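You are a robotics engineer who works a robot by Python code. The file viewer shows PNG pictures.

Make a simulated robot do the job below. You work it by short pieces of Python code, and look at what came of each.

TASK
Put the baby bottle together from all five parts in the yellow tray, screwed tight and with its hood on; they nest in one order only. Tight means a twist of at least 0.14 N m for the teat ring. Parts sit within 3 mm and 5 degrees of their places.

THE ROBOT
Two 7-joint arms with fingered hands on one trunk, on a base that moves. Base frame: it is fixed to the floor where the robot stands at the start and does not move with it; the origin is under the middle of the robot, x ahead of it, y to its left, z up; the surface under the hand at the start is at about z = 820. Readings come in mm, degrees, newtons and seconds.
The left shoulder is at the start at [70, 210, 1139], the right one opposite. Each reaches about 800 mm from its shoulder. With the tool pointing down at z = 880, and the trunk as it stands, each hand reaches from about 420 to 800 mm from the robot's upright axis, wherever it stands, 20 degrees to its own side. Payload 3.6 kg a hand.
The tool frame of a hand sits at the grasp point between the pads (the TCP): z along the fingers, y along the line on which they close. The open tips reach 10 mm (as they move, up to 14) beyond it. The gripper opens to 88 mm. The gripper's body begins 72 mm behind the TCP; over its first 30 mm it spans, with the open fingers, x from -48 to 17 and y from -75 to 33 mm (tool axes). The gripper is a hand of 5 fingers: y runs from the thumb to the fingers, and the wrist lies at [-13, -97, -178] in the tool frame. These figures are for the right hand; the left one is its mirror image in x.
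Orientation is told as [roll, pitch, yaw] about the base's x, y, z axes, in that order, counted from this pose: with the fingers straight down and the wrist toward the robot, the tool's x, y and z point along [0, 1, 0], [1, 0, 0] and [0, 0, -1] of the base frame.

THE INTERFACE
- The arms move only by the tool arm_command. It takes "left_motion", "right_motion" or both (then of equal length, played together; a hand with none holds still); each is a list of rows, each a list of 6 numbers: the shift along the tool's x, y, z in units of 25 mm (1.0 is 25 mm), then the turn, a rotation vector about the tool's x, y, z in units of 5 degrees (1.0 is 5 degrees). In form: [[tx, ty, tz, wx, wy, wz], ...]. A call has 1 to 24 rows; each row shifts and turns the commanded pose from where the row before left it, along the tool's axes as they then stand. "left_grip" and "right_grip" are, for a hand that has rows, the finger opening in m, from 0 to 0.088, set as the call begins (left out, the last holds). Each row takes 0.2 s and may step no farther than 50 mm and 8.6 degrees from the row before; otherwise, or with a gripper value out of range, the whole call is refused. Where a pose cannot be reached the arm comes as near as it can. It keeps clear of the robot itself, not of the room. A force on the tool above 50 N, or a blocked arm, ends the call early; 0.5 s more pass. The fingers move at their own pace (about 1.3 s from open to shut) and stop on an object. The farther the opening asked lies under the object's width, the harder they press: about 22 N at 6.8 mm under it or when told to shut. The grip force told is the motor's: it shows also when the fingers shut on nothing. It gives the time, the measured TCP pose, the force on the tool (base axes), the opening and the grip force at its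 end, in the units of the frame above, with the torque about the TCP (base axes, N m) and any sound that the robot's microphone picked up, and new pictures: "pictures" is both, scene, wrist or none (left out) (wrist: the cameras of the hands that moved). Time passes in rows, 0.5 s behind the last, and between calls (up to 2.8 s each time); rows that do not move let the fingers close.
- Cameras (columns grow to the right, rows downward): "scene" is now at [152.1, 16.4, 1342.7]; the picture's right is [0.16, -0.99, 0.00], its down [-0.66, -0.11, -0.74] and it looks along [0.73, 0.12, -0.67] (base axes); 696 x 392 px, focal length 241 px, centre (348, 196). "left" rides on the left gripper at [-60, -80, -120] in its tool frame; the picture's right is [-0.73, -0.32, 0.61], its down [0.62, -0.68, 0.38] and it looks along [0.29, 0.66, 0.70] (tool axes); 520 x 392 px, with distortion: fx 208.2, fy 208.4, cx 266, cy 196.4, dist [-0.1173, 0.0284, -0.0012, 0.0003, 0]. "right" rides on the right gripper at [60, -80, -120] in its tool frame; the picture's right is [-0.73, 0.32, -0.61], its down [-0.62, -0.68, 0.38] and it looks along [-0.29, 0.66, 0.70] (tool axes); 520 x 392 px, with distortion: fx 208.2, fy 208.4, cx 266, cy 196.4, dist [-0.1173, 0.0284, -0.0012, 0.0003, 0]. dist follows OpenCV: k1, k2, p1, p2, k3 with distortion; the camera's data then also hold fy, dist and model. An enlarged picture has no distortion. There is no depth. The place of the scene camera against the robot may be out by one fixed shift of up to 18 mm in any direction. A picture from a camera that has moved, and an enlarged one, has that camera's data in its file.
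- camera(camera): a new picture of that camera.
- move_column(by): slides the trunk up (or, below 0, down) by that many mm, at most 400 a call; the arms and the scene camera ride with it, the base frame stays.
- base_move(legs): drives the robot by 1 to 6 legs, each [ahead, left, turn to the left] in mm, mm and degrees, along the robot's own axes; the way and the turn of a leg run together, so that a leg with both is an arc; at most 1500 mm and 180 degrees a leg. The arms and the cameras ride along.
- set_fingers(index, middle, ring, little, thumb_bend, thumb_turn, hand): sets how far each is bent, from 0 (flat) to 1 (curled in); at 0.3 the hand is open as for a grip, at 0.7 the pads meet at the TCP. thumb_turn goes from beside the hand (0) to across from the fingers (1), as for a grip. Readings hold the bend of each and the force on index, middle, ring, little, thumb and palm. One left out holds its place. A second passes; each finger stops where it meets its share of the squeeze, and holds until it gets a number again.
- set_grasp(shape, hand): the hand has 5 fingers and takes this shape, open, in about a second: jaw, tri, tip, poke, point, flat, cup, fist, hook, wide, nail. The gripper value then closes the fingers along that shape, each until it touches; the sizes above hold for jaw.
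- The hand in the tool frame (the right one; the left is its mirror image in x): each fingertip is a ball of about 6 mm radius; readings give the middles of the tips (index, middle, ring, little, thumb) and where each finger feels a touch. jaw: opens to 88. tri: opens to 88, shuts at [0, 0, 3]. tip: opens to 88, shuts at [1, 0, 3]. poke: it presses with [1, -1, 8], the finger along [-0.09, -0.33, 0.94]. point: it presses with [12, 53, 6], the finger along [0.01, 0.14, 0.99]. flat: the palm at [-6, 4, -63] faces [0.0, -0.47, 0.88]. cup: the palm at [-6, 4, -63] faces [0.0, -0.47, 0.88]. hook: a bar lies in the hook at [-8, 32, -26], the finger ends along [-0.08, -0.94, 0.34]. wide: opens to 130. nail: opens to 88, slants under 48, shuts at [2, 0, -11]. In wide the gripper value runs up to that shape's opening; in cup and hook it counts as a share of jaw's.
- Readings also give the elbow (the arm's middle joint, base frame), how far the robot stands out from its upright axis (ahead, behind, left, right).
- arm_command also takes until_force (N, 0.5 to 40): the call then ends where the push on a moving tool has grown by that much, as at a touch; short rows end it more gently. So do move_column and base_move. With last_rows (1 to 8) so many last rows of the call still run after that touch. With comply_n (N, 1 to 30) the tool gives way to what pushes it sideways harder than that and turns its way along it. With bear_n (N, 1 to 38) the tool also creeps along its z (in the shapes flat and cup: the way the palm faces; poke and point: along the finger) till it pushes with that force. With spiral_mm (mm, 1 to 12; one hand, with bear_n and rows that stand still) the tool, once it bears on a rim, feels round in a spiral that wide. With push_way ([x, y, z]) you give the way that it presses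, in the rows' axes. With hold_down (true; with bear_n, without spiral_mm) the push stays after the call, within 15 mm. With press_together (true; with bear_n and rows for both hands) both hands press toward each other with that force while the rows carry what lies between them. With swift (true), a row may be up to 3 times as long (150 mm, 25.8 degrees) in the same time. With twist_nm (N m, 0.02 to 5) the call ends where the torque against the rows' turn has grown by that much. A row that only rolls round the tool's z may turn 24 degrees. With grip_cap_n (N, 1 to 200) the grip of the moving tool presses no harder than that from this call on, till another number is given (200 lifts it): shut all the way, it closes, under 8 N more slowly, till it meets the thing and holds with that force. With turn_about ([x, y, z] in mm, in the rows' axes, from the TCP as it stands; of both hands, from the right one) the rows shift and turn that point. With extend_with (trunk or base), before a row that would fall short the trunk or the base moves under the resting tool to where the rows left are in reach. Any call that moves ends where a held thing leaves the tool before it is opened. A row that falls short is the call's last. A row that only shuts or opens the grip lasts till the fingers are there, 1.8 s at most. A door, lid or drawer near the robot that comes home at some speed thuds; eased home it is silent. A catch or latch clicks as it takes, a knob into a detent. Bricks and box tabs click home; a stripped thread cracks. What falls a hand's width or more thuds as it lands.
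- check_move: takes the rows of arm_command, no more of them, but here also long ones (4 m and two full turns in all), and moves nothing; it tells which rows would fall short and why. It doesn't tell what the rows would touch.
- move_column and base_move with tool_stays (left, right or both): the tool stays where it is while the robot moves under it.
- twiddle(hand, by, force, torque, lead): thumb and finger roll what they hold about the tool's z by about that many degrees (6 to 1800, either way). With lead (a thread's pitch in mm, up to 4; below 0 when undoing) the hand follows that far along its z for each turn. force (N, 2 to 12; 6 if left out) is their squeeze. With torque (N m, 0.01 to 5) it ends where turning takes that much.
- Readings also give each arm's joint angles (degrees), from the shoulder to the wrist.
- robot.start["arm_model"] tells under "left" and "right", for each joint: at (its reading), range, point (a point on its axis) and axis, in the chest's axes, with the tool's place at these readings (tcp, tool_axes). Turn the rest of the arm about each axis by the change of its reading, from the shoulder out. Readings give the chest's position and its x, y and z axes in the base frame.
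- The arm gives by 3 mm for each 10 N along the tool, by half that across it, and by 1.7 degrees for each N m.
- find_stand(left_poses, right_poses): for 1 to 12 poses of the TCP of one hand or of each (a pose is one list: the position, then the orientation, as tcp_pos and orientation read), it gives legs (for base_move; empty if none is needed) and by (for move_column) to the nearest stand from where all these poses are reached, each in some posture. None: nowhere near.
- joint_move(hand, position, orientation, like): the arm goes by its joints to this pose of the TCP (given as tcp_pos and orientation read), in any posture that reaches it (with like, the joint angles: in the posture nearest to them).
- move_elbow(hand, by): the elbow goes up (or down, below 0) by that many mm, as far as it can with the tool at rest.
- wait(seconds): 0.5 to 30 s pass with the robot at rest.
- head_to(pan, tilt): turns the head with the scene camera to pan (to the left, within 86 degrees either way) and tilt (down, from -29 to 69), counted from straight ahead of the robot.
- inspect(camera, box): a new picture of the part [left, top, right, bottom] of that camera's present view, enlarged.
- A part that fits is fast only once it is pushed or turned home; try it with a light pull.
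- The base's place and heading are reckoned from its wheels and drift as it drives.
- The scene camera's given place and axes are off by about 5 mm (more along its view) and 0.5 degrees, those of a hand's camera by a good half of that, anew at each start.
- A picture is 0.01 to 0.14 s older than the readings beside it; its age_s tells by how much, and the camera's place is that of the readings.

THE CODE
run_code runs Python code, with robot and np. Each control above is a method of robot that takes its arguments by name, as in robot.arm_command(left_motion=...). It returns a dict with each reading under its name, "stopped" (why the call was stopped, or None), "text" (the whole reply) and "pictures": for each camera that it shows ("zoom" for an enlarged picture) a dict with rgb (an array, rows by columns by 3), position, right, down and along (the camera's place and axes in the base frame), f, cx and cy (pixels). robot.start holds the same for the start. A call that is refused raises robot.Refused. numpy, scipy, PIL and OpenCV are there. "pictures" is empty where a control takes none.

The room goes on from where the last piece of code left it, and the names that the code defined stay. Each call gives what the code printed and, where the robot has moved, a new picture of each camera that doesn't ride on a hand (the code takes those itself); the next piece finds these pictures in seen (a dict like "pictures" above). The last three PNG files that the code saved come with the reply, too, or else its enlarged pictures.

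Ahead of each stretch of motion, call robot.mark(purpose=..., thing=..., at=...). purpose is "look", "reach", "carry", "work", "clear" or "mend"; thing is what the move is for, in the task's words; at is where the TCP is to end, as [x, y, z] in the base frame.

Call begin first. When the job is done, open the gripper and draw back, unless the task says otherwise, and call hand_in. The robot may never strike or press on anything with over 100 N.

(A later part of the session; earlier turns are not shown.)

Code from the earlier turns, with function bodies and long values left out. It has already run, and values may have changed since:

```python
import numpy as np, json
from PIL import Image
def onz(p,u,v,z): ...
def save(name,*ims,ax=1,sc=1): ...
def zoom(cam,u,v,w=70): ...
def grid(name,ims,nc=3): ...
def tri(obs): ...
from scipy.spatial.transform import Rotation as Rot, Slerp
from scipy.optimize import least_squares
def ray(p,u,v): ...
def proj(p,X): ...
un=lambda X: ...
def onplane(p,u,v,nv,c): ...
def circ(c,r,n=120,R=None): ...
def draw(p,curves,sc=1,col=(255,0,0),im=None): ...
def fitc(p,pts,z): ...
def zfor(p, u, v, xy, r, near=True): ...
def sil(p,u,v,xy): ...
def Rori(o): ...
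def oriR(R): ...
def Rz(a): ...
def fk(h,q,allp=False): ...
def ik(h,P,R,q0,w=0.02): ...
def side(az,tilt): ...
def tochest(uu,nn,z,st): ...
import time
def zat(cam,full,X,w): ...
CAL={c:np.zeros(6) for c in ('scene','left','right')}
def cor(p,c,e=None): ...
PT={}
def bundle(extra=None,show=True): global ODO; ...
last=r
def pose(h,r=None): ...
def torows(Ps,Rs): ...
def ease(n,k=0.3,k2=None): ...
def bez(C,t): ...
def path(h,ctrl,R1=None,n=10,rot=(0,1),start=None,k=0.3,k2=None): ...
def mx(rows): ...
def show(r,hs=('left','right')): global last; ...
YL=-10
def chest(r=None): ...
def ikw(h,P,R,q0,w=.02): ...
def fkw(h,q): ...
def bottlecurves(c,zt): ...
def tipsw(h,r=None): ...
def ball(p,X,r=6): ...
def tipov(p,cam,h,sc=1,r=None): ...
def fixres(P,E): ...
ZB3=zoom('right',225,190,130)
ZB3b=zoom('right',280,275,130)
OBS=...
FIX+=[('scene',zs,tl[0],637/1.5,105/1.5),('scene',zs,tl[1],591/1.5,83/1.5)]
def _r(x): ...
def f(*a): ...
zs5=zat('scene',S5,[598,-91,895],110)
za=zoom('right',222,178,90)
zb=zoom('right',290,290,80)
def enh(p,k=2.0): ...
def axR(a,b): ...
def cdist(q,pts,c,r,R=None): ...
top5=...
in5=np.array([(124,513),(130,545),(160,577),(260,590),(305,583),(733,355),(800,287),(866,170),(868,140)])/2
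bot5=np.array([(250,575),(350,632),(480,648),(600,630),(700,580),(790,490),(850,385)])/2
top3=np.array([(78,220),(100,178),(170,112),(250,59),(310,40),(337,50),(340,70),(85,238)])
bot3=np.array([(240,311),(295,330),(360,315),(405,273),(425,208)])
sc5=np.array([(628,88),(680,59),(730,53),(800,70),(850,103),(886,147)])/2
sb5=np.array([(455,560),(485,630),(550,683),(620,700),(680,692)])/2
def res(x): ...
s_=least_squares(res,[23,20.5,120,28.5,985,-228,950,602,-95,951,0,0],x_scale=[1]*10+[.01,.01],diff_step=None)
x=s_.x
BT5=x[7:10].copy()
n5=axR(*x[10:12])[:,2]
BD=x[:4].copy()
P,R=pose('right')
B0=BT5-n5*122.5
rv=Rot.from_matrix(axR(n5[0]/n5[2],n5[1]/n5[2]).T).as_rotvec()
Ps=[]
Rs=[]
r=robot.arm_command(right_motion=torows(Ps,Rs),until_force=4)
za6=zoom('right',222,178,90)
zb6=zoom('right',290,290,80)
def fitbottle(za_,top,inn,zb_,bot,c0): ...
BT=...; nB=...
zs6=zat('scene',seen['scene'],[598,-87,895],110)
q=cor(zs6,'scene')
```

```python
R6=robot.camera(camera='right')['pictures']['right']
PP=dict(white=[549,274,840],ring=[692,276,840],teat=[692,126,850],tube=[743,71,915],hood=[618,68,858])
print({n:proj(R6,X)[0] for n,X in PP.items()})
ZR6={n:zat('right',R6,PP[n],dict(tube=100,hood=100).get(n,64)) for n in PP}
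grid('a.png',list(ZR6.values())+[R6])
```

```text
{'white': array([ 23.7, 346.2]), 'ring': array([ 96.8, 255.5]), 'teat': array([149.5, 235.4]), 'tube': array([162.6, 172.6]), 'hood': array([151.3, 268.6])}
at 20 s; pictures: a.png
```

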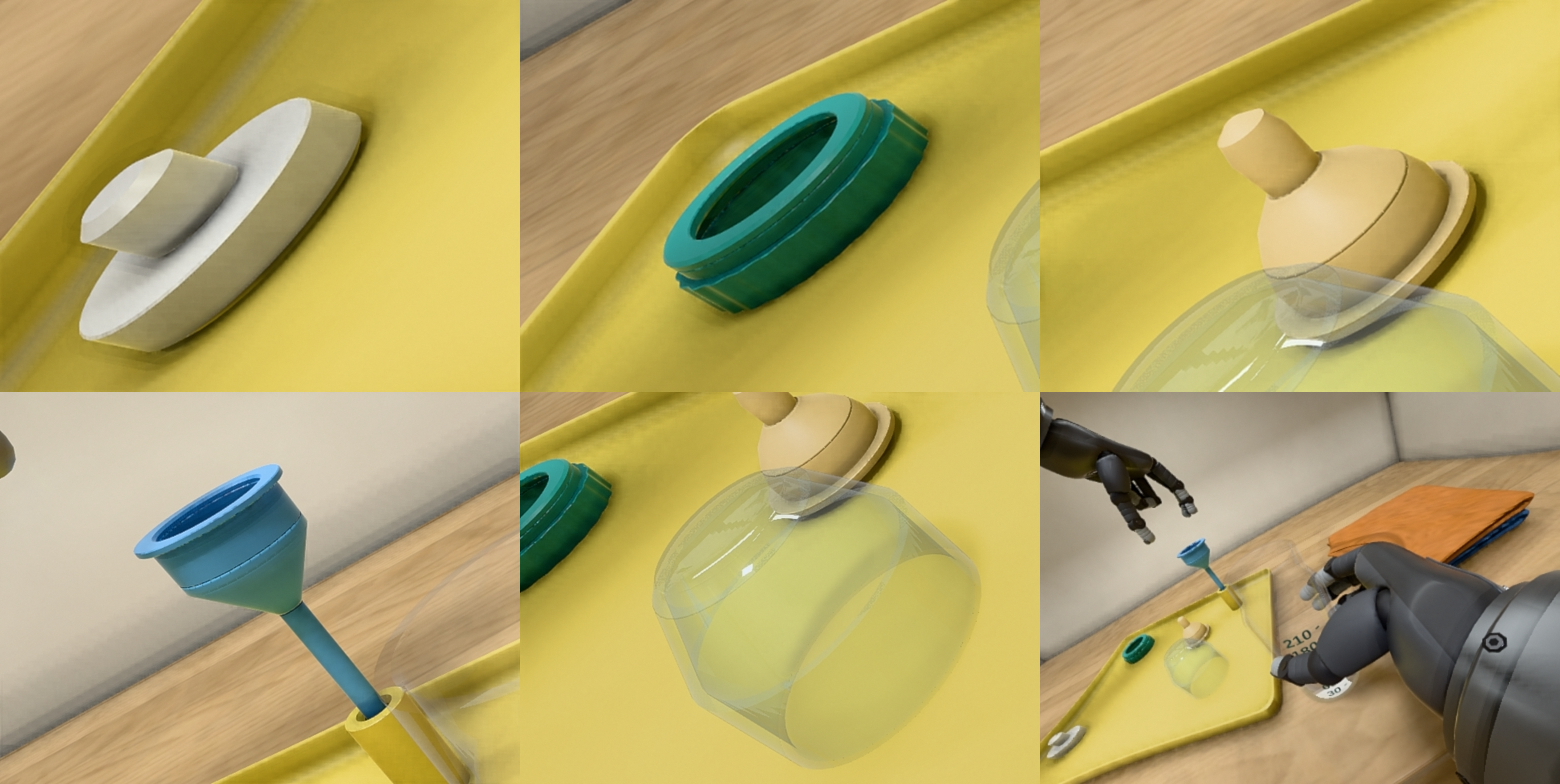

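```python
OBS+=[('white','right',1,ZR6['white'],130,189),('ring','right',1,ZR6['ring'],245,179),('teat','right',1,ZR6['teat'],201,128),('tube','right',1,ZR6['tube'],208,118)]
sc6=np.array([(551,140),(562,180),(600,230),(660,262),(730,273),(800,255),(840,215),(854,160),(555,105),(700,36)])/2
f(fitc(cor(zs6,'scene'),sc6,949))
top6=np.array([(80,525),(110,447),(200,335),(350,218),(570,102),(700,59),(790,47),(870,62),(912,112),(655,433),(500,528),(330,597)])/2
OBS+=[('mouth','scene',1,zs6,*proj(cor(zs6,'scene'),np.r_[fitc(cor(zs6,'scene'),sc6,949)[0],949])[0])]; PT['mouth']=BT.copy()
RM=fitc(cor(zs6,'scene'),sc6,949)[1]
tr=tipsw('right'); FIX+=[('scene',zs6,tr[0],768/2,222/2),('scene',zs6,tr[1],786/2,294/2),('scene',zs6,tr[2],814/2,372/2),('scene',zs6,tr[3],866/2,456/2)]
PR6,RR6=pose('right')
def extra(P,E):
    return fixres(P,E)+[cdist(cor(za6,'right',E['right']),top6,P['mouth'],RM)/.5,((P['mouth']-PR6)@RR6[:,1]+0.5)/1.]
bundle(extra)
q=cor(ZR6['tube'],'right'); t=PT['tube'][:2]
f('tube',[sil(q,u,v-392,t) for u,v in [(134,551),(282,467),(139,558),(155,556),(181,591),(307,517),(283,614),(302,602),(365,718),(384,705),(346,723),(402,690)]])
q=cor(ZR6['white'],'right'); t=PT['white'][:2]
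f('white',[sil(q,u,v,t) for u,v in [(82,240),(172,149),(160,257),(237,166),(82,336),(303,98),(160,351),(360,115)]])
q=cor(ZR6['ring'],'right'); t=PT['ring'][:2]
f('ring',[sil(q,u-520,v,t) for u,v in [(665,262),(860,93),(678,275),(872,100),(680,285),(888,100),(735,314),(926,128)]])
q=cor(ZR6['teat'],'right'); t=PT['teat'][:2]
f('teat',[sil(q,u-1040,v,t) for u,v in [(1218,146),(1262,109),(1235,170),(1290,124),(1270,197),(1320,153),(1263,270),(1405,151),(1443,172),(1453,161),(1475,175)]])
```

```text
[[598.6, -83.2], 23.2, 0.4]
scene [-4.1, 7.56, -1.7, 0.25, 0.69, 0.0]
left [-2.46, 2.67, -4.03, 0.04, 0.29, 0.22]
right [-0.97, 0.77, 2.31, 0.12, 0.01, -0.08]
odo [-1.7  6.1  0.8] cost 48.43213927834517
bottle [ 984.3 -227.4  949.7] +- [1.2 0.6 0.8]
mouth [597.5 -85.1 949.4] +- [0.8 0.6 0.8]
ring [694.  278.6 844.3] +- [1.2 0.9 1. ]
teat [692.9 127.1 868.9] +- [1.  0.6 0.9]
tube [744.4  71.3 942.7] +- [1.  0.5 0.8]
white [550.1 276.8 845.4] +- [1.  1.1 1. ]
[('ring', 's', 0, [1.0, 1.0]), ('ring', 'l', 0, [-1.0, 0.1]), ('teat', 's', 0, [1.8, 0.6]), ('tube', 's', 0, [2.0, 0.9]), ('tube', 'l', 0, [-0.7, 1.1]), ('bottle', 's', 0, [1.2, -0.5]), ('bottle', 'l', 0, [-0.3, -1.1]), ('white', 's', 0, [1.7, 1.1]), ('white', 's', 1, [-0.8, -1.2]), ('ring', 's', 1, [-2.1, -0.4]), ('tube', 's', 1, [-0.9, -0.7]), ('bottle', 's', 1, [-1.8, -0.0]), ('ring', 'l', 1, [1.0, 0.2]), ('tube', 'l', 1, [-0.1, -0.9])]
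tube [[21.8, 943.7], [24.0, 942.5], [22.0, 941.6], [18.5, 939.8], [19.6, 928.3], [20.9, 927.1], [2.2, 906.9], [4.3, 906.8], [3.6, 864.5], [3.7, 864.3], [9.1, 866.9], [11.2, 865.0]]
white [[6.4, 845.5], [5.4, 845.0], [6.3, 834.7], [5.5, 835.3], [16.0, 835.6], [15.1, 835.0], [16.0, 824.9], [15.1, 825.6]]
ring [[25.0, 845.2], [27.2, 844.8], [25.9, 840.6], [27.5, 841.3], [27.4, 838.5], [29.7, 838.5], [26.9, 823.6], [29.6, 825.5]]
teat [[5.1, 869.1], [4.9, 869.1], [6.3, 863.1], [6.3, 863.0], [5.9, 853.9], [6.1, 854.1], [16.5, 843.4], [17.3, 842.2], [19.4, 832.7], [22.4, 833.2], [23.4, 827.2]]
at 20 s; pictures: none, as the robot has not moved
```

```python
BT=PT['mouth'].copy()
GT=np.array([744.5,71.1,940.0])
robot.mark(purpose='reach',thing='vent tube',at=GT.tolist())
Pl,Rl=path('left',[GT+[0,0,15],GT],Rori([0,0,YL]),n=6)
r=robot.arm_command(left_motion=torows(Pl,Rl),left_grip=0.06); show(r,['left'])
zl=zoom('left',275,240,130); zr=zoom('right',150,150,110)
q=cor(zl,'left'); q2=cor(zr,'right')
grid('a.png',[draw(q,[circ(PT['tube'],22.6)]+[ball(q,X) for X in tipsw('left')[[0,1,4]]]),draw(q2,[circ(PT['tube'],22.6)]+[ball(q2,X) for X in tipsw('left')[[0,1,4]]])],2)
```

```text
t 21.8 stopped: None
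left tcp_pos=[742.6, 71.8, 941.9] orientation=[0.1, 0.0, -9.9] force=[-0.1, 0.1, -0.1] wrist_torque=[0.0, -0.03, 0.0] finger_gap=61.5 gripper_force=0.0 finger forces=[0.0, 0.0, 0.0, 0.1, 0.0, 0.0] fingertips=[[-7.7, 34.5, 5.2], [6.9, 36.7, 2.8], [21.0, -6.2, -48.0], [30.9, -6.6, -51.6], [0.3, -36.1, 2.7]] joint angles=[100.2, 26.1, -110.2, 78.2, 88.4, -41.6, 22.9] elbow=[377.5, 196.7, 1181.4]
["left joints allow a turn about the tool's z of: [60.0, -100.0]"] [184.1, -240.5, 1139.3]
at 22 s; pictures: scene, a.png
```

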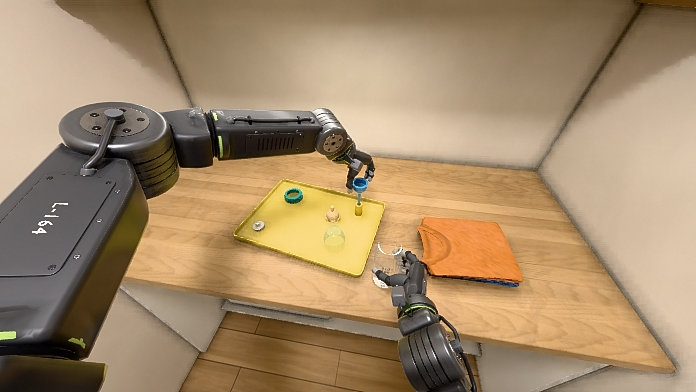

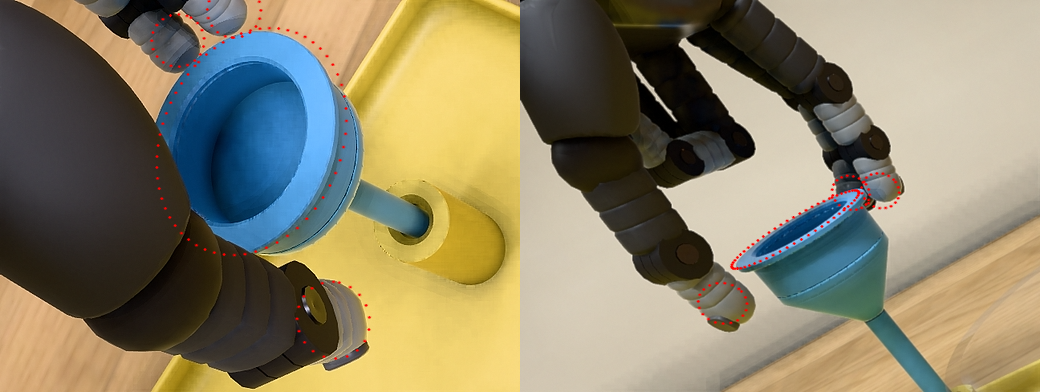

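```python
OBS+=[]; zlT,zrT,rT=zl,zr,last
P,R=pose('left'); d=R.T@(GT-P)/25
r=robot.arm_command(left_motion=[[*d,0,0,0],[0]*6,[0]*6,[0]*6],left_grip=0.0,grip_cap_n=8); show(r,['left']); print(r.get('left_touch'))
zl=zoom('left',275,240,130); zr=zoom('right',150,150,110)
grid('a.png',[zl,zr],2)
```

```text
t 23.1 stopped: None
left tcp_pos=[743.4, 70.1, 939.1] orientation=[0.0, 0.0, -9.9] force=[-0.6, 0.1, 0.9] wrist_torque=[-0.02, -0.04, 0.0] finger_gap=36.1 gripper_force=4.8 finger forces=[1.0, 0.1, 0.1, 0.0, 1.0, 0.0] fingertips=[[-6.9, 20.3, 4.2], [6.7, 22.0, 4.0], [21.0, -6.2, -48.0], [30.9, -6.6, -51.6], [0.0, -30.2, 2.5]] joint angles=[99.9, 25.8, -110.1, 77.7, 88.4, -41.5, 22.7] elbow=[380.8, 190.5, 1178.7]
["left joints allow a turn about the tool's z of: [60.0, -100.0]"] [184.1, -240.5, 1139.3]
[[-5.5, 17.0, 0.4], None, None, None, [0.6, -25.1, -1.4]]
at 23 s; pictures: scene, a.png
```

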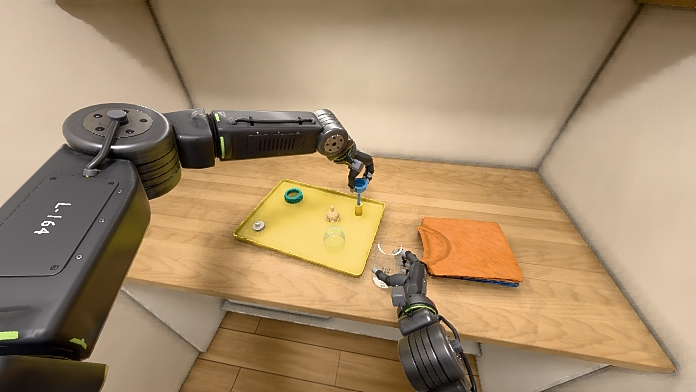

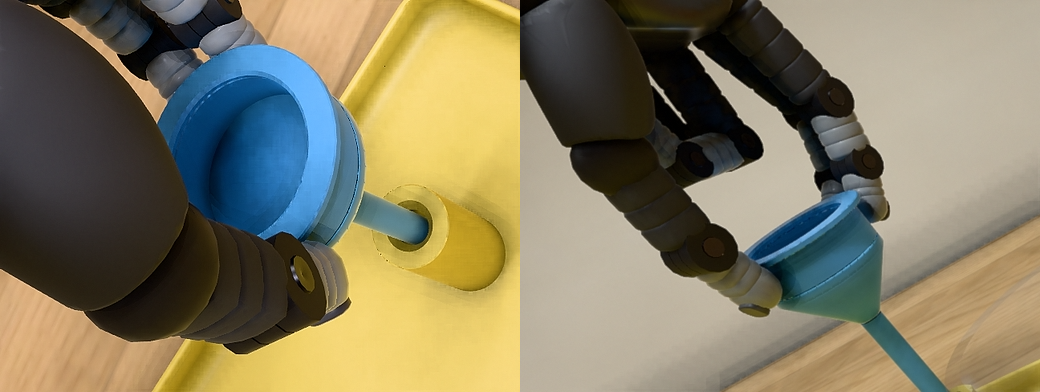

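```python
r=robot.wait(seconds=0.8); show(r,['left']); print(r.get('left_touch'))
zl=zoom('left',275,240,130); zr=zoom('right',160,170,130)
grid('a.png',[zl,zr],2)
```

```text
t 23.9 stopped: None
left tcp_pos=[743.5, 70.0, 939.2] orientation=[0.1, -0.1, -9.9] force=[1.1, -0.3, -0.9] wrist_torque=[-0.02, -0.05, -0.03] finger_gap=33.6 gripper_force=6.3 finger forces=[2.4, 3.2, 0.1, 0.1, 4.8, 0.0] fingertips=[[-6.9, 20.2, 2.1], [7.1, 21.4, 3.1], [21.0, -6.0, -50.8], [29.8, -5.8, -56.5], [-1.8, -25.5, 2.9]] joint angles=[99.9, 25.8, -110.1, 77.7, 88.3, -41.4, 22.8] elbow=[380.8, 190.5, 1178.7]
[] [184.2, -240.5, 1139.3]
[[-6.1, 16.3, 1.6], [6.9, 17.1, 2.2], None, None, [-0.9, -23.2, -3.8]]
at 24 s; pictures: scene, a.png
```

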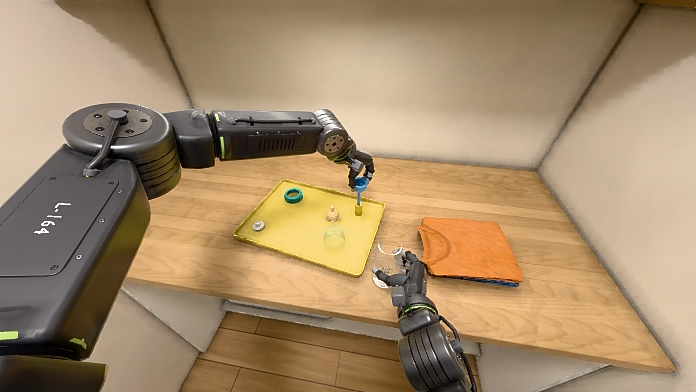

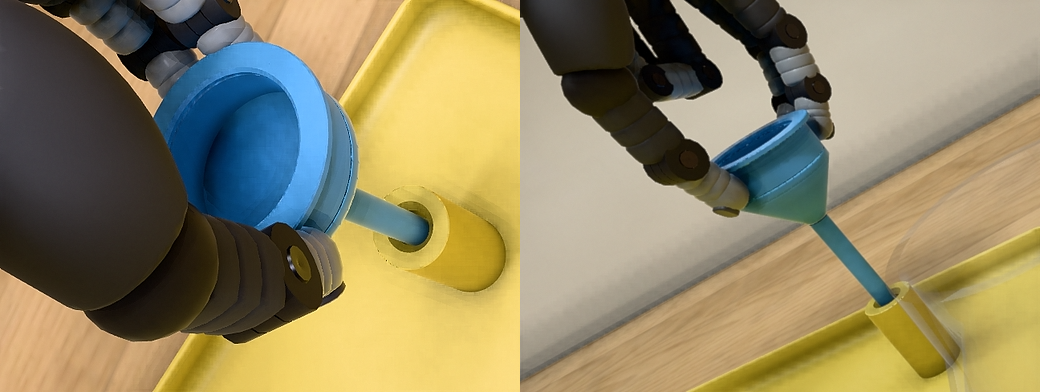

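```python
YB=-35
P,R=pose('left'); RT=Rori([0,0,YB]); off=np.array([0,-2,0.])
E=np.r_[BT[:2],1080]-RT@off
robot.mark(purpose='carry',thing='vent tube',at=[E[0],E[1],948])
Pl,Rl=path('left',[P+[0,0,80],P+[0,0,130],P+[0,0,160],[E[0]+30,E[1]+30,1092],E],RT,n=20,rot=(.25,1))
f([p for p in Pl]); rl=torows(Pl,Rl); print(mx(rl),robot.check_move(left_motion=rl)['text'])
```

```text
[[743.5, 70.0, 939.2], [743.5, 70.0, 944.8], [743.5, 70.0, 955.0], [743.5, 70.0, 969.2], [743.4, 69.8, 986.3], [742.9, 69.3, 1005.1], [741.4, 67.7, 1024.4], [737.8, 63.7, 1043.0], [730.8, 56.0, 1059.3], [720.5, 44.7, 1071.1], [708.5, 31.5, 1078.7], [695.8, 17.6, 1083.3], [682.8, 3.5, 1086.1], [669.7, -10.8, 1087.5], [656.6, -25.1, 1088.0], [643.4, -39.3, 1087.6], [630.6, -53.1, 1086.5], [619.1, -65.4, 1085.0], [609.6, -75.4, 1083.1], [602.8, -82.5, 1081.3], [599.1, -86.3, 1080.0]]
(np.float64(19.415249796326272), np.float64(1.998611924069599)) every row is in reach
left fingertips at the last pose, as now bent (base frame): [[613.0, -103.0, 1076.0], [622.0, -92.0, 1076.0], [608.0, -65.0, 1130.0], [613.0, -58.0, 1135.0], [578.0, -72.0, 1076.0]]
at 24 s; pictures: scene
```

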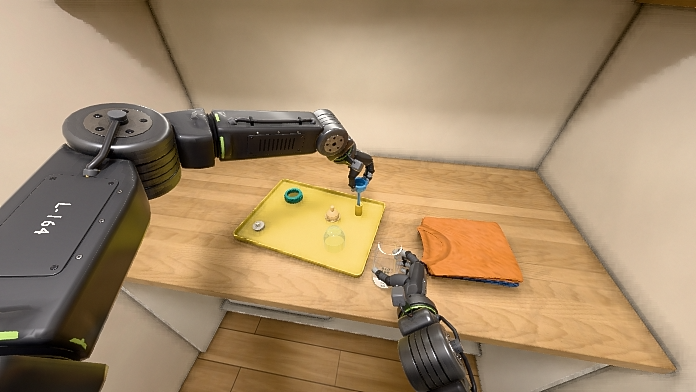

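```python
r=robot.arm_command(left_motion=rl); show(r); print(r.get('left_touch'))
L7=robot.camera(camera='left')['pictures']['left']; R7=robot.camera(camera='right')['pictures']['right']
q=cor(L7,'left'); q2=cor(R7,'right')
Image.fromarray(np.concatenate([draw(q,[circ(BT,23.2)],1.5),draw(q2,[circ(BT,23.2)],1.5)],1)).save('a.png')
zl7=zoom('left',315,245,170); zs7=zat('scene',seen['scene'],[598,-85,1010],200)
save('b.png',zl7['rgb'],sc=2); save('c.png',zs7['rgb'],sc=1.5)
```

```text
t 29.2 stopped: None
left tcp_pos=[599.4, -85.7, 1078.9] orientation=[-0.2, 0.2, -35.2] force=[-1.0, -0.3, 0.2] wrist_torque=[-0.03, -0.02, -0.01] finger_gap=32.3 gripper_force=7.6 finger forces=[3.3, 4.6, 0.0, 0.1, 7.8, 0.0] fingertips=[[-7.2, 19.0, 3.0], [7.4, 20.2, 3.4], [21.1, -4.5, -55.4], [31.0, -4.5, -58.8], [-0.1, -24.5, 1.9]] joint angles=[117.2, 31.0, -99.0, 111.7, 99.2, -52.3, 24.4] elbow=[335.6, 200.8, 1263.6]
right tcp_pos=[597.0, -85.0, 888.7] orientation=[64.4, -0.6, -17.9] force=[0.7, -0.4, 2.5] wrist_torque=[0.04, 0.03, 0.0] finger_gap=47.0 gripper_force=21.6 finger forces=[10.9, 7.0, 3.0, 0.0, 21.4, 0.1] fingertips=[[5.8, 31.1, 4.4], [-7.9, 33.0, 3.9], [-22.9, 31.1, -0.3], [-35.6, 27.4, -9.9], [0.9, -32.3, 3.3]] joint angles=[-6.9, 12.2, -37.0, 132.5, -30.9, -58.6, 107.4] elbow=[338.4, -456.2, 836.4]
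["left joints allow a turn about the tool's z of: [80.0, -120.0]"] [183.7, -240.8, 1139.8]
[[-5.9, 16.1, 1.4], [7.0, 15.2, 3.6], None, None, [0.0, -22.3, -1.2]]
at 29 s; pictures: scene, a.png, b.png, c.png
```

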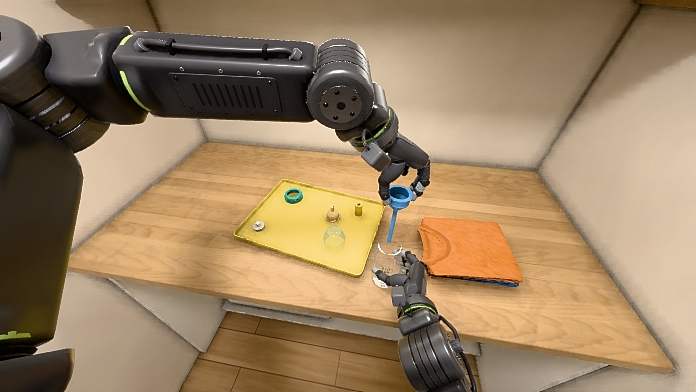

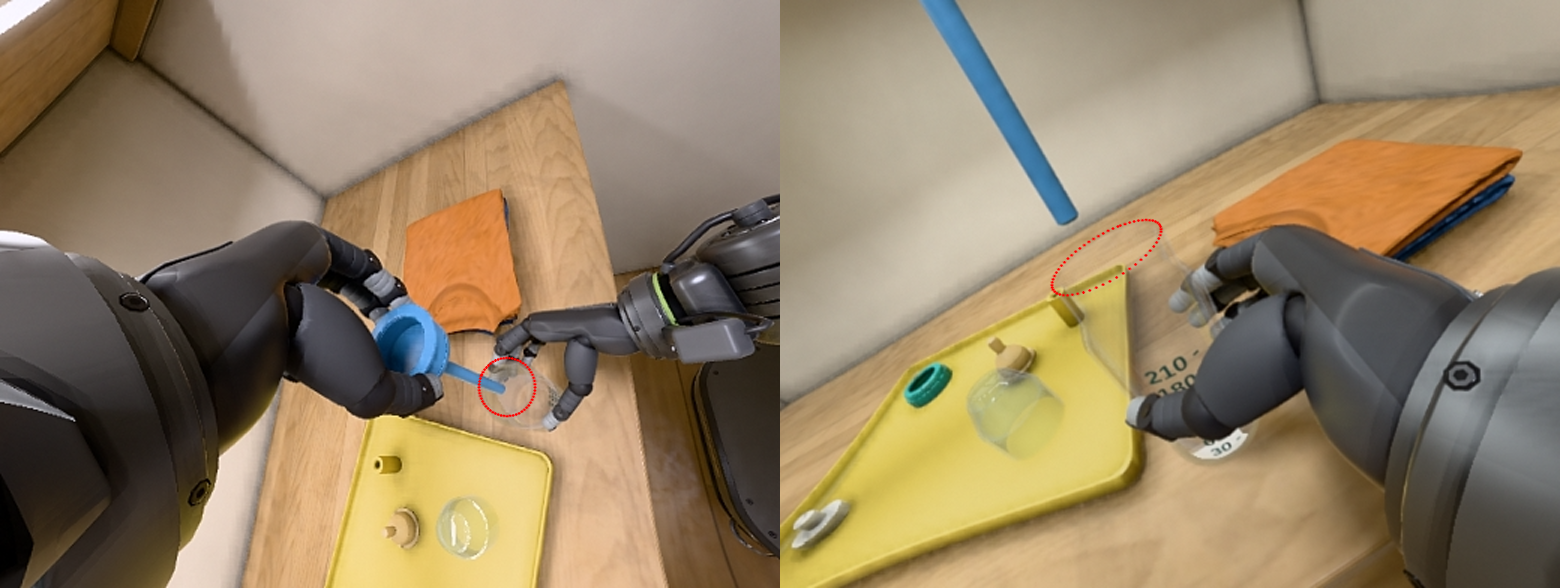

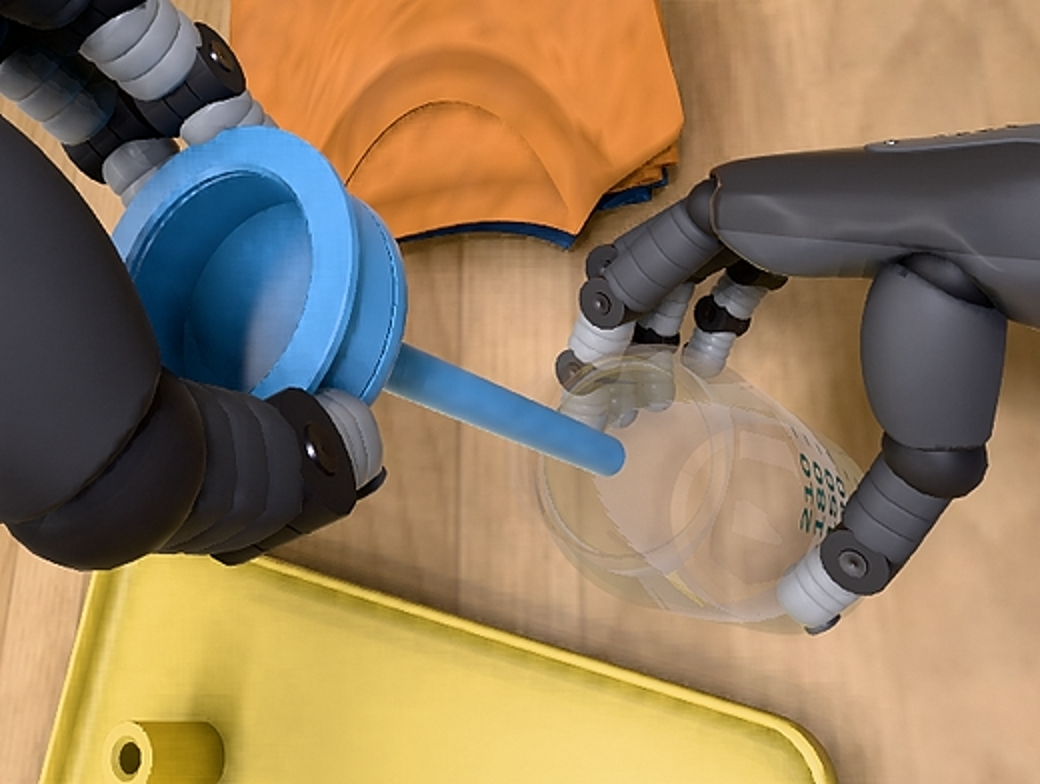

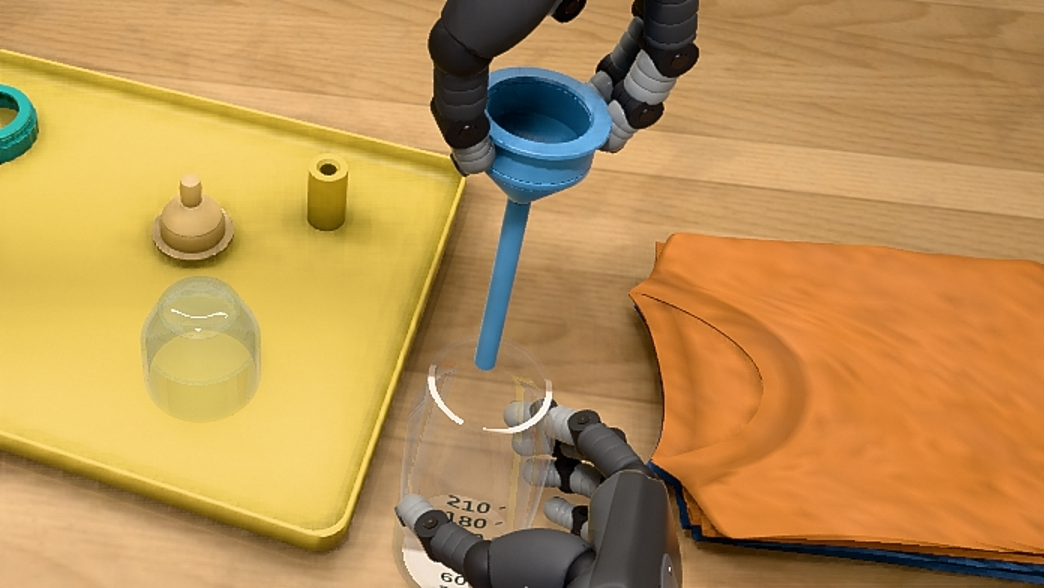

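```python
zm7=zoom('left',338,258,70); zr7=zoom('right',205,160,110); zf7=zat('scene',seen['scene'],[598,-85,1075],70)
save('a.png',enh(zm7,1.5)['rgb'],sc=2); save('b.png',enh(zr7,1)['rgb'],sc=2); save('c.png',zf7['rgb'],sc=1.5)
```

```text
at 29 s; pictures: a.png, b.png, c.png
```

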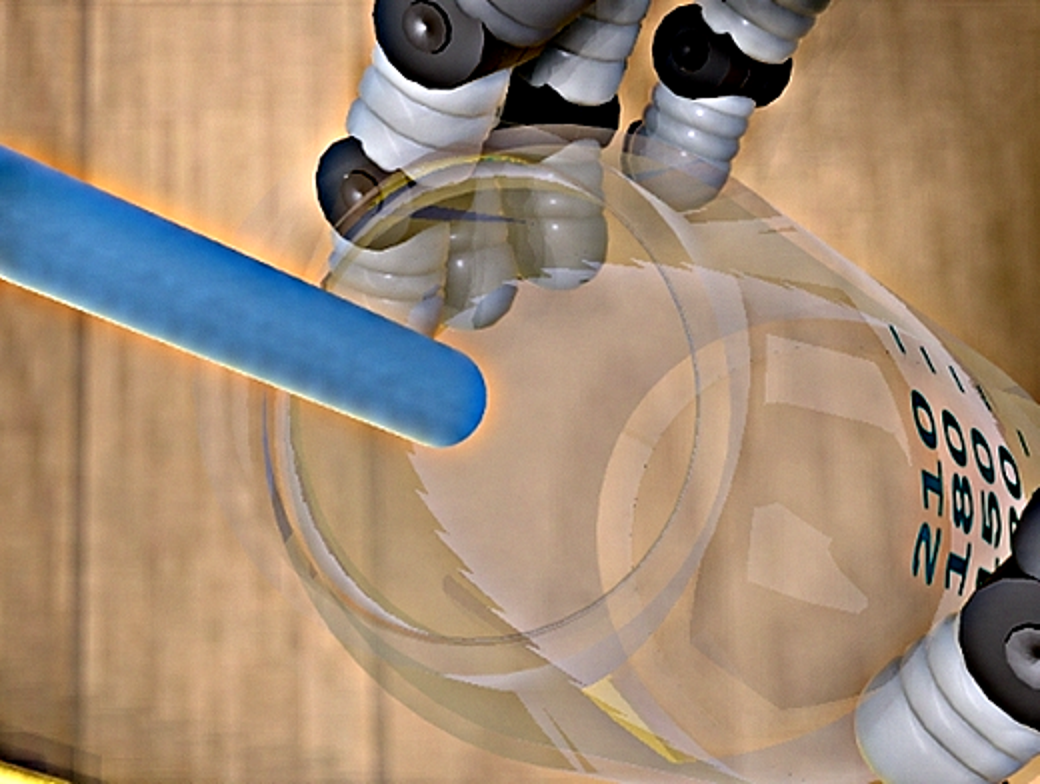

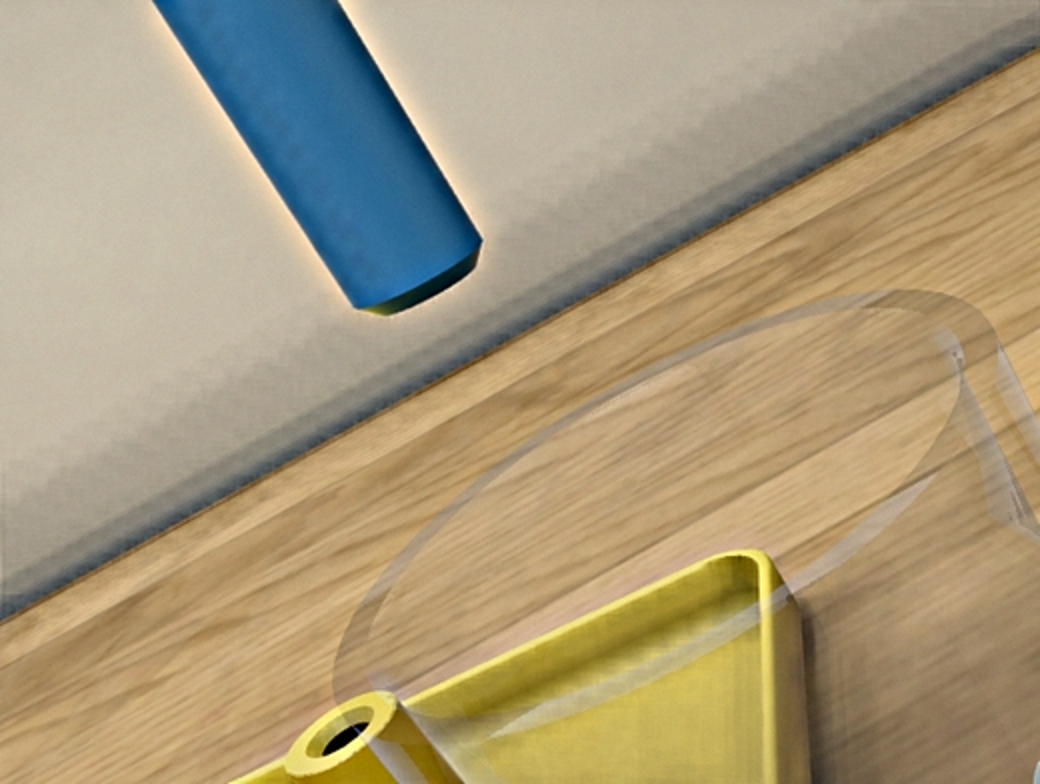

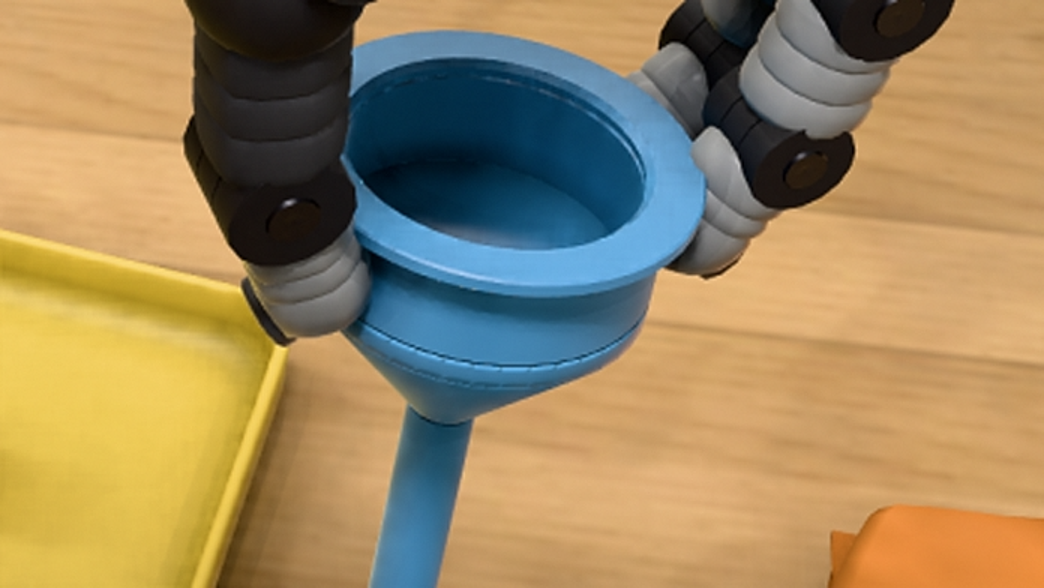

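```python
ql,qr,qs=cor(zm7,'left'),cor(zr7,'right'),cor(zs7,'scene')
tip,e=tri([(qr,210,139.5),(ql,223.5,198),(qs,486/1.5,362/1.5)]); f('tip',tip,e)
f('mouth left',fitc(ql,np.array([(200,420),(215,510),(280,590),(230,262),(698,390),(470,642),(640,575),(660,265)])/2,949.4))
top7=np.array([(333,670),(362,603),(450,500),(600,385),(750,316),(900,289),(960,298),(998,340),(790,598),(600,708)])/2
s_=least_squares(lambda c:cdist(qr,top7,c,RM),BT); f('mouth right',s_.x,s_.fun)
f('mouth scene',fitc(qs,np.array([(428,378),(437,405),(460,424),(500,433),(535,423),(552,395),(488,340)])/1.5,949.4))
fl_l=np.array([(112,238),(150,180),(200,143),(260,126),(310,145),(345,195),(354,250),(342,320),(305,388)])/2
fl_s=np.array([(355,45),(450,30),(560,50),(650,100),(703,175),(680,245),(600,280),(500,284),(400,255)])/1.5
hl_s=np.array([(352,100),(450,58),(560,80),(625,125),(650,185),(620,232),(520,250),(420,222)])/1.5
def res(c):
    n=c-tip; R=axR(n[0]/n[2],n[1]/n[2])
    return np.r_[cdist(cor(zl7,'left'),fl_l,c,22.5,R),cdist(cor(zf7,'scene'),fl_s,c,22.5,R)]
s_=least_squares(res,[597,-85,1083]); FT=s_.x; f('flange',FT,s_.fun,'len',np.linalg.norm(FT-tip),'tilt',np.degrees((FT-tip)[:2]/(FT-tip)[2]))
P,R=pose('left'); f('tool',R.T@(FT-P),R.T@(tip-P))
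o,d=ray(cor(R7,'right'),(939-780)/1.5,0); n=(FT-tip)/np.linalg.norm(FT-tip); w=np.cross(d,n); w/=np.linalg.norm(w); f('miss',(o-tip)@w)
```

```text
tip [592.8, -81.9, 967.3] [[0.3, -0.4, 0.3], [0.3, 0.3, 0.1], [-0.6, 0.0, -0.5]]
mouth left [[601.8, -81.9], 21.9, 0.6]
mouth right [596.7, -86.0, 949.2] [-0.1, -0.2, 0.0, 0.4, 0.3, -0.1, -0.1, -0.1, -0.1, 0.4]
mouth scene [[596.5, -83.6], 22.5, 0.7]
flange [603.2, -80.7, 1082.3] [1.3, 1.1, 0.5, 0.4, -0.0, -0.2, -0.3, -0.6, -1.0, 0.7, 0.3, -0.3, -1.0, -1.1, 0.2, 0.8, 1.3, 1.3] len 115.5 tilt [5.1, 0.6]
tool [6.2, 0.2, -3.4] [-0.3, -7.2, 111.7]
miss 0.6
at 29 s; pictures: none, as the robot has not moved
```

```python
CIRC=[]  # (name,cam,pic,pts,radius,sigma)
def gkey(c,p): return (c,)+tuple(np.round(p['position'],1))
OBS=[o for o in OBS if o[0]!='mouth']
CIRC+=[('mouth','scene',zs6,sc6,None),('mouth','right',za6,top6,None),('mouth7','right',zr7,top7,None),
       ('mouth7','scene',zs7,np.array([(428,378),(437,405),(460,424),(500,433),(535,423),(552,395),(488,340)])/1.5,None),
       ('mouth7','left',zm7,np.array([(200,420),(215,510),(280,590),(230,262),(722,400)])/2,None)]
OBS+=[('tip7','right',1,zr7,210,139.5),('tip7','left',1,zm7,223.5,198),('tip7','scene',1,zs7,486/1.5,362/1.5)]
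PT.update(tip7=tip,mouth7=BT.copy(),fl7=FT)
r7=last; tr=tipsw('right'); tl=tipsw('left')
# right fingertips seen by the left camera, left fingertips seen by the right camera
FIX2=[('left',zm7,tr[3],672/2,162/2),('left',zm7,tr[2],560/2,243/2),('left',zm7,tr[4],908/2,722/2)]
tlT=tipsw('left',rT); FIX2+=[('right',zrT,tlT[0],882-520,187),('left',zlT,tlT[1],171,41)]
OBS+=[('tube','left',1,zlT,240,137)]
Image.fromarray(draw(cor(zlT,'left',np.zeros(6)),[circ(PT['tube'],22.6)]+[ball(zlT,X) for X in tlT[[0,1,4]]],2)).save('a.png')
Image.fromarray(draw(zm7,[circ(BT,23)]+[ball(zm7,X) for X in tr],2)).save('b.png')
Image.fromarray(draw(zl7,[circ(P+R@[0,-3,-4],22.5)]+[ball(zl7,X) for X in tl[[0,1,4]]],2)).save('c.png')
```

```text
at 29 s; pictures: a.png, b.png, c.png
```

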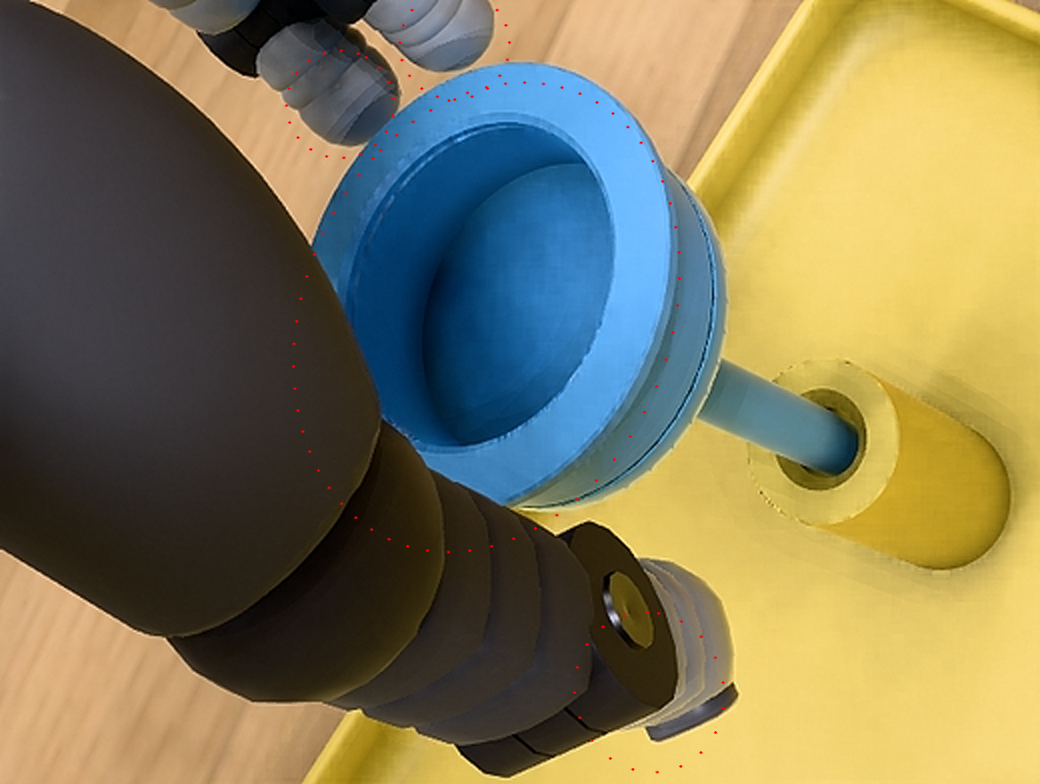

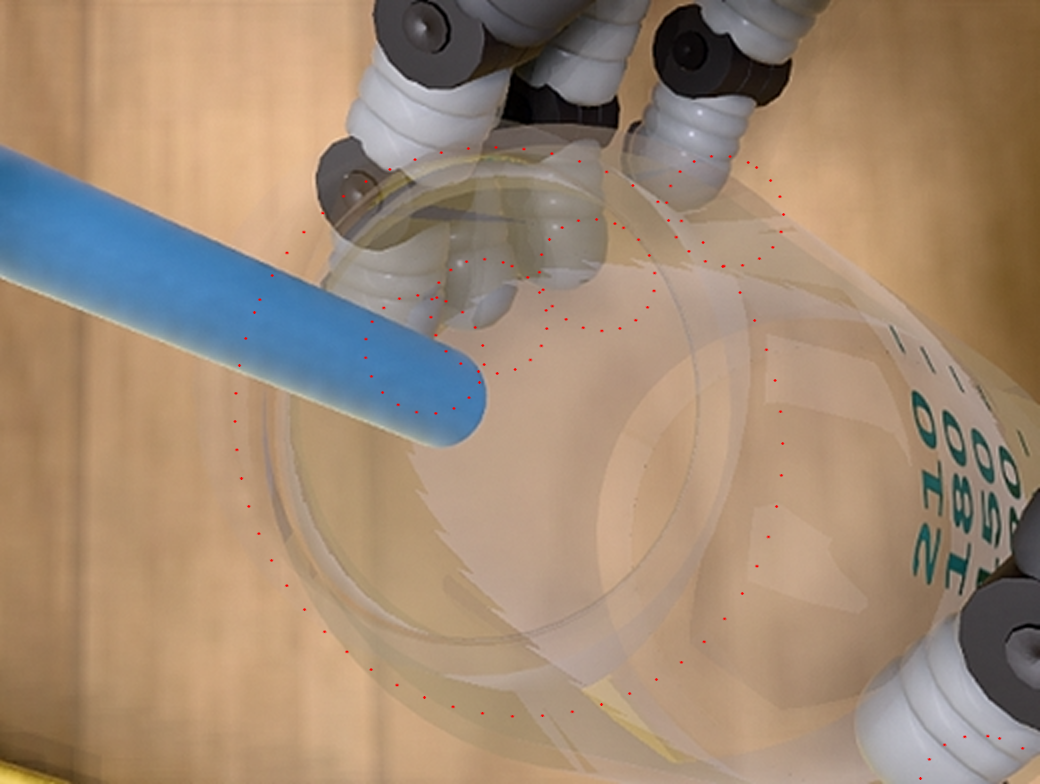

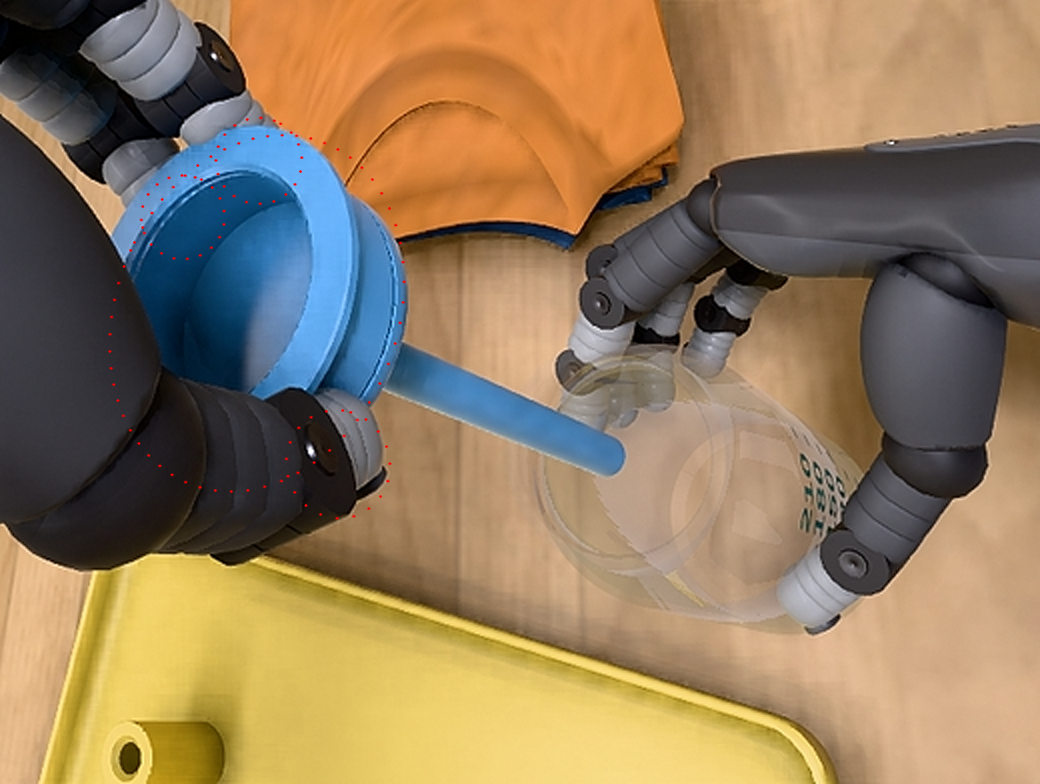

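```python
OBS=[o for o in OBS if not(o[0]=='tube' and o[3] is zlT)]
flT=np.array([(315,245),(360,160),(430,90),(520,62),(590,80),(650,145),(672,240),(655,335),(595,435),(510,503)])/2
CIRC+=[('tube','left',zlT,flT,22.6)]
OWN=[x for x in FIX if x[0]!='scene']+[('left',zlT,tlT[1],175,46)]
OTH=[x for x in FIX if x[0]=='scene']+FIX2[:4]
def cfit2(q,pts,c,r):
    # radial miss of each edge point, in the horizontal plane of the circle, scaled by the view's slant
    out=[]
    for u,v in pts:
        o,d=ray(q,u,v); X=o+d*(c[2]-o[2])/d[2]; w=X[:2]-c[:2]; rr=np.linalg.norm(w); t=np.array([-w[1],w[0],0])/rr
        n=np.cross(t,d); n/=np.linalg.norm(n); out.append((rr-r)*abs(n[:2]@w/rr))
    return np.array(out)
NU={}
def cor2(p,c):
    return cor(p,c,CAL[c]+NU.get(gkey(c,p),0))
def bundle2(sp=.6,sr=.15,quiet=False):
    global RM,ODO
    names=sorted({o[0] for o in OBS}|{o[0] for o in CIRC})
    G=sorted({gkey(o[1],o[3]) for o in OBS}|{gkey(o[1],o[2]) for o in CIRC}|{gkey(o[0],o[1]) for o in OTH})
    k=22+3*len(names)
    x0=np.r_[CAL['scene'],CAL['left'],CAL['right'],ODO,RM,np.concatenate([PT[n] for n in names]),np.concatenate([NU.get(g,np.zeros(6)) for g in G])]
    def res(x,raw=False):
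        E=dict(scene=x[:6],left=x[6:12],right=x[12:18]); od=x[18:21]; P={n:x[22+3*i:25+3*i] for i,n in enumerate(names)}; Nn={g:x[k+6*i:k+6*i+6] for i,g in enumerate(G)}
        out=[];lab=[]
        def pe(q,X,u,v): d=(X-q['position'])@q['along']; return (proj(q,X)[0]-[u,v])*d/q['f']
        for n,c,st_,p,u,v in OBS:
            X=P[n]
            if st_==0: X=Rz(od[2])@(X-[700,100,0])+[700+od[0],100+od[1],0]
            out.append(pe(cor(p,c,E[c]+Nn[gkey(c,p)]),X,u,v)/(1.2 if n=='bottle' else .45)); lab.append((n,c,st_))
        for n,c,p,pts,r in CIRC:
            out.append(cfit2(cor(p,c,E[c]+Nn[gkey(c,p)]),pts,P[n],r or x[21])/.6); lab.append((n,c,'circ'))
        for c,p,X,u,v in OWN: out.append(pe(cor(p,c,E[c]),X,u,v)/1.2); lab.append(('own',c))
        for c,p,X,u,v in OTH: out.append(pe(cor(p,c,E[c]+Nn[gkey(c,p)]),X,u,v)/1.3); lab.append(('oth',c))
        if raw: return list(zip(lab,out))
        out+=[E['scene'][:3]/10,E['scene'][3:]/.5,E['left'][:3]/2.5,E['left'][3:]/.3,E['right'][:3]/2.5,E['right'][3:]/.3,od/[8,8,.7],(P['mouth']-P['mouth7'])/[1,1,.3],[((P['mouth']-PR6)@RR6[:,1]+.5)/1.]]
        out+=[x[k:]/np.tile([sp]*3+[sr]*3,len(G))]
        return np.concatenate([np.atleast_1d(o) for o in out])
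    s_=least_squares(res,x0,max_nfev=8); x=s_.x
    CAL.update(scene=x[:6],left=x[6:12],right=x[12:18]); ODO=x[18:21]; RM=x[21]
    sd=np.sqrt(np.diag(np.linalg.inv(s_.jac.T@s_.jac)))
    for i,n in enumerate(names): PT[n]=x[22+3*i:25+3*i]
    for i,g in enumerate(G): NU[g]=x[k+6*i:k+6*i+6]
    for c in CAL: print(c,CAL[c].round(2).tolist())
    print('cost',s_.cost,'RM',RM)
    for i,n in enumerate(names): print(n,PT[n],'+-',sd[22+3*i:25+3*i])
    if not quiet:
        for g in G: print(g[0],np.array(g[1:]),NU[g].round(2).tolist())
        print([(l,o.round(1).tolist()) for l,o in res(x,True) if np.abs(o).max()>1.3])
t0=time.time(); bundle2(); print(time.time()-t0)
```

```text
scene [-0.39, 8.65, -3.71, 0.32, 0.34, -0.02]
left [-0.72, 1.92, -5.62, -0.07, 0.16, 0.25]
right [-0.68, 0.85, 1.65, 0.06, 0.01, -0.1]
cost 47.09758910473087 RM 23.235366483775962
bottle [ 985.6 -226.9  948.5] +- [2.1 1.  1.3]
mouth [597.2 -84.9 949.2] +- [0.7 0.5 0.9]
mouth7 [597.2 -84.3 949.1] +- [0.7 0.5 0.9]
ring [692.9 278.9 844.1] +- [1.2 1.1 1.5]
teat [692.  127.1 869. ] +- [1.  0.8 1.2]
tip7 [589.5 -83.3 968.9] +- [0.8 0.6 1. ]
tube [743.6  71.1 942.9] +- [1.  0.6 1. ]
white [548.4 276.6 845.3] +- [1.  1.1 1.5]
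left [ 430.4  196.4 1301. ] [-0.32, 0.34, -0.05, 0.07, -0.12, 0.06]
left [ 495.8  111.4 1301.8] [-0.01, 0.11, 0.21, -0.05, -0.01, 0.03]
left [ 501.5  -85.5 1198.4] [0.7, -0.35, -0.29, 0.01, 0.27, -0.07]
left [ 653.5   26.2 1102.9] [-0.56, -0.17, -0.07, -0.01, -0.11, 0.05]
left [ 653.7   28.2 1059.4] [0.41, 0.01, -0.13, -0.0, 0.06, -0.01]
right [ 433.2  -78.8 1311.2] [0.07, -0.08, 0.19, 0.01, 0.03, 0.02]
right [ 496.  -140.2  993.2] [-0.88, 0.15, -0.04, -0.05, -0.11, -0.01]
right [ 496.  -140.   993.3] [-0.06, 0.13, 0.01, -0.05, -0.02, -0.03]
right [ 496.  -139.5  993.8] [-0.05, 0.29, -0.08, 0.03, -0.07, -0.01]
right [ 610.3 -140.1 1311.9] [-0.12, -0.03, -0.02, -0.01, -0.04, 0.01]
right [ 832.5 -332.1 1025.9] [0.2, -0.01, 0.09, 0.01, 0.05, -0.01]
scene [ 152.1   16.4 1342.7] [0.4, 0.08, -0.06, -0.06, 0.21, -0.0]
scene [ 313.4 -166.4 1343.4] [-0.1, 0.07, -0.06, 0.02, -0.04, 0.0]
scene [ 314.1 -165.9 1342.7] [-0.07, -0.0, 0.05, 0.02, -0.08, 0.04]
scene [ 314.3 -166.1 1342.1] [-0.09, 0.0, -0.24, 0.02, 0.05, -0.04]
scene [ 314.9 -166.1 1342.6] [-0.06, -0.11, 0.32, 0.02, -0.07, -0.01]
scene [ 315.6 -166.1 1340.6] [-0.07, -0.01, -0.03, 0.01, -0.05, 0.0]
[(('mouth7', 'scene', 'circ'), [0.6, 0.4, -0.4, -1.1, -0.4, 0.2, -3.0]), (('mouth7', 'left', 'circ'), [-0.2, 1.4, 0.2, -1.0, -1.1]), (('oth', 'scene'), [-1.3, 0.1]), (('oth', 'left'), [1.9, 1.9])]
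7.813982009887695
at 29 s; pictures: none, as the robot has not moved
```

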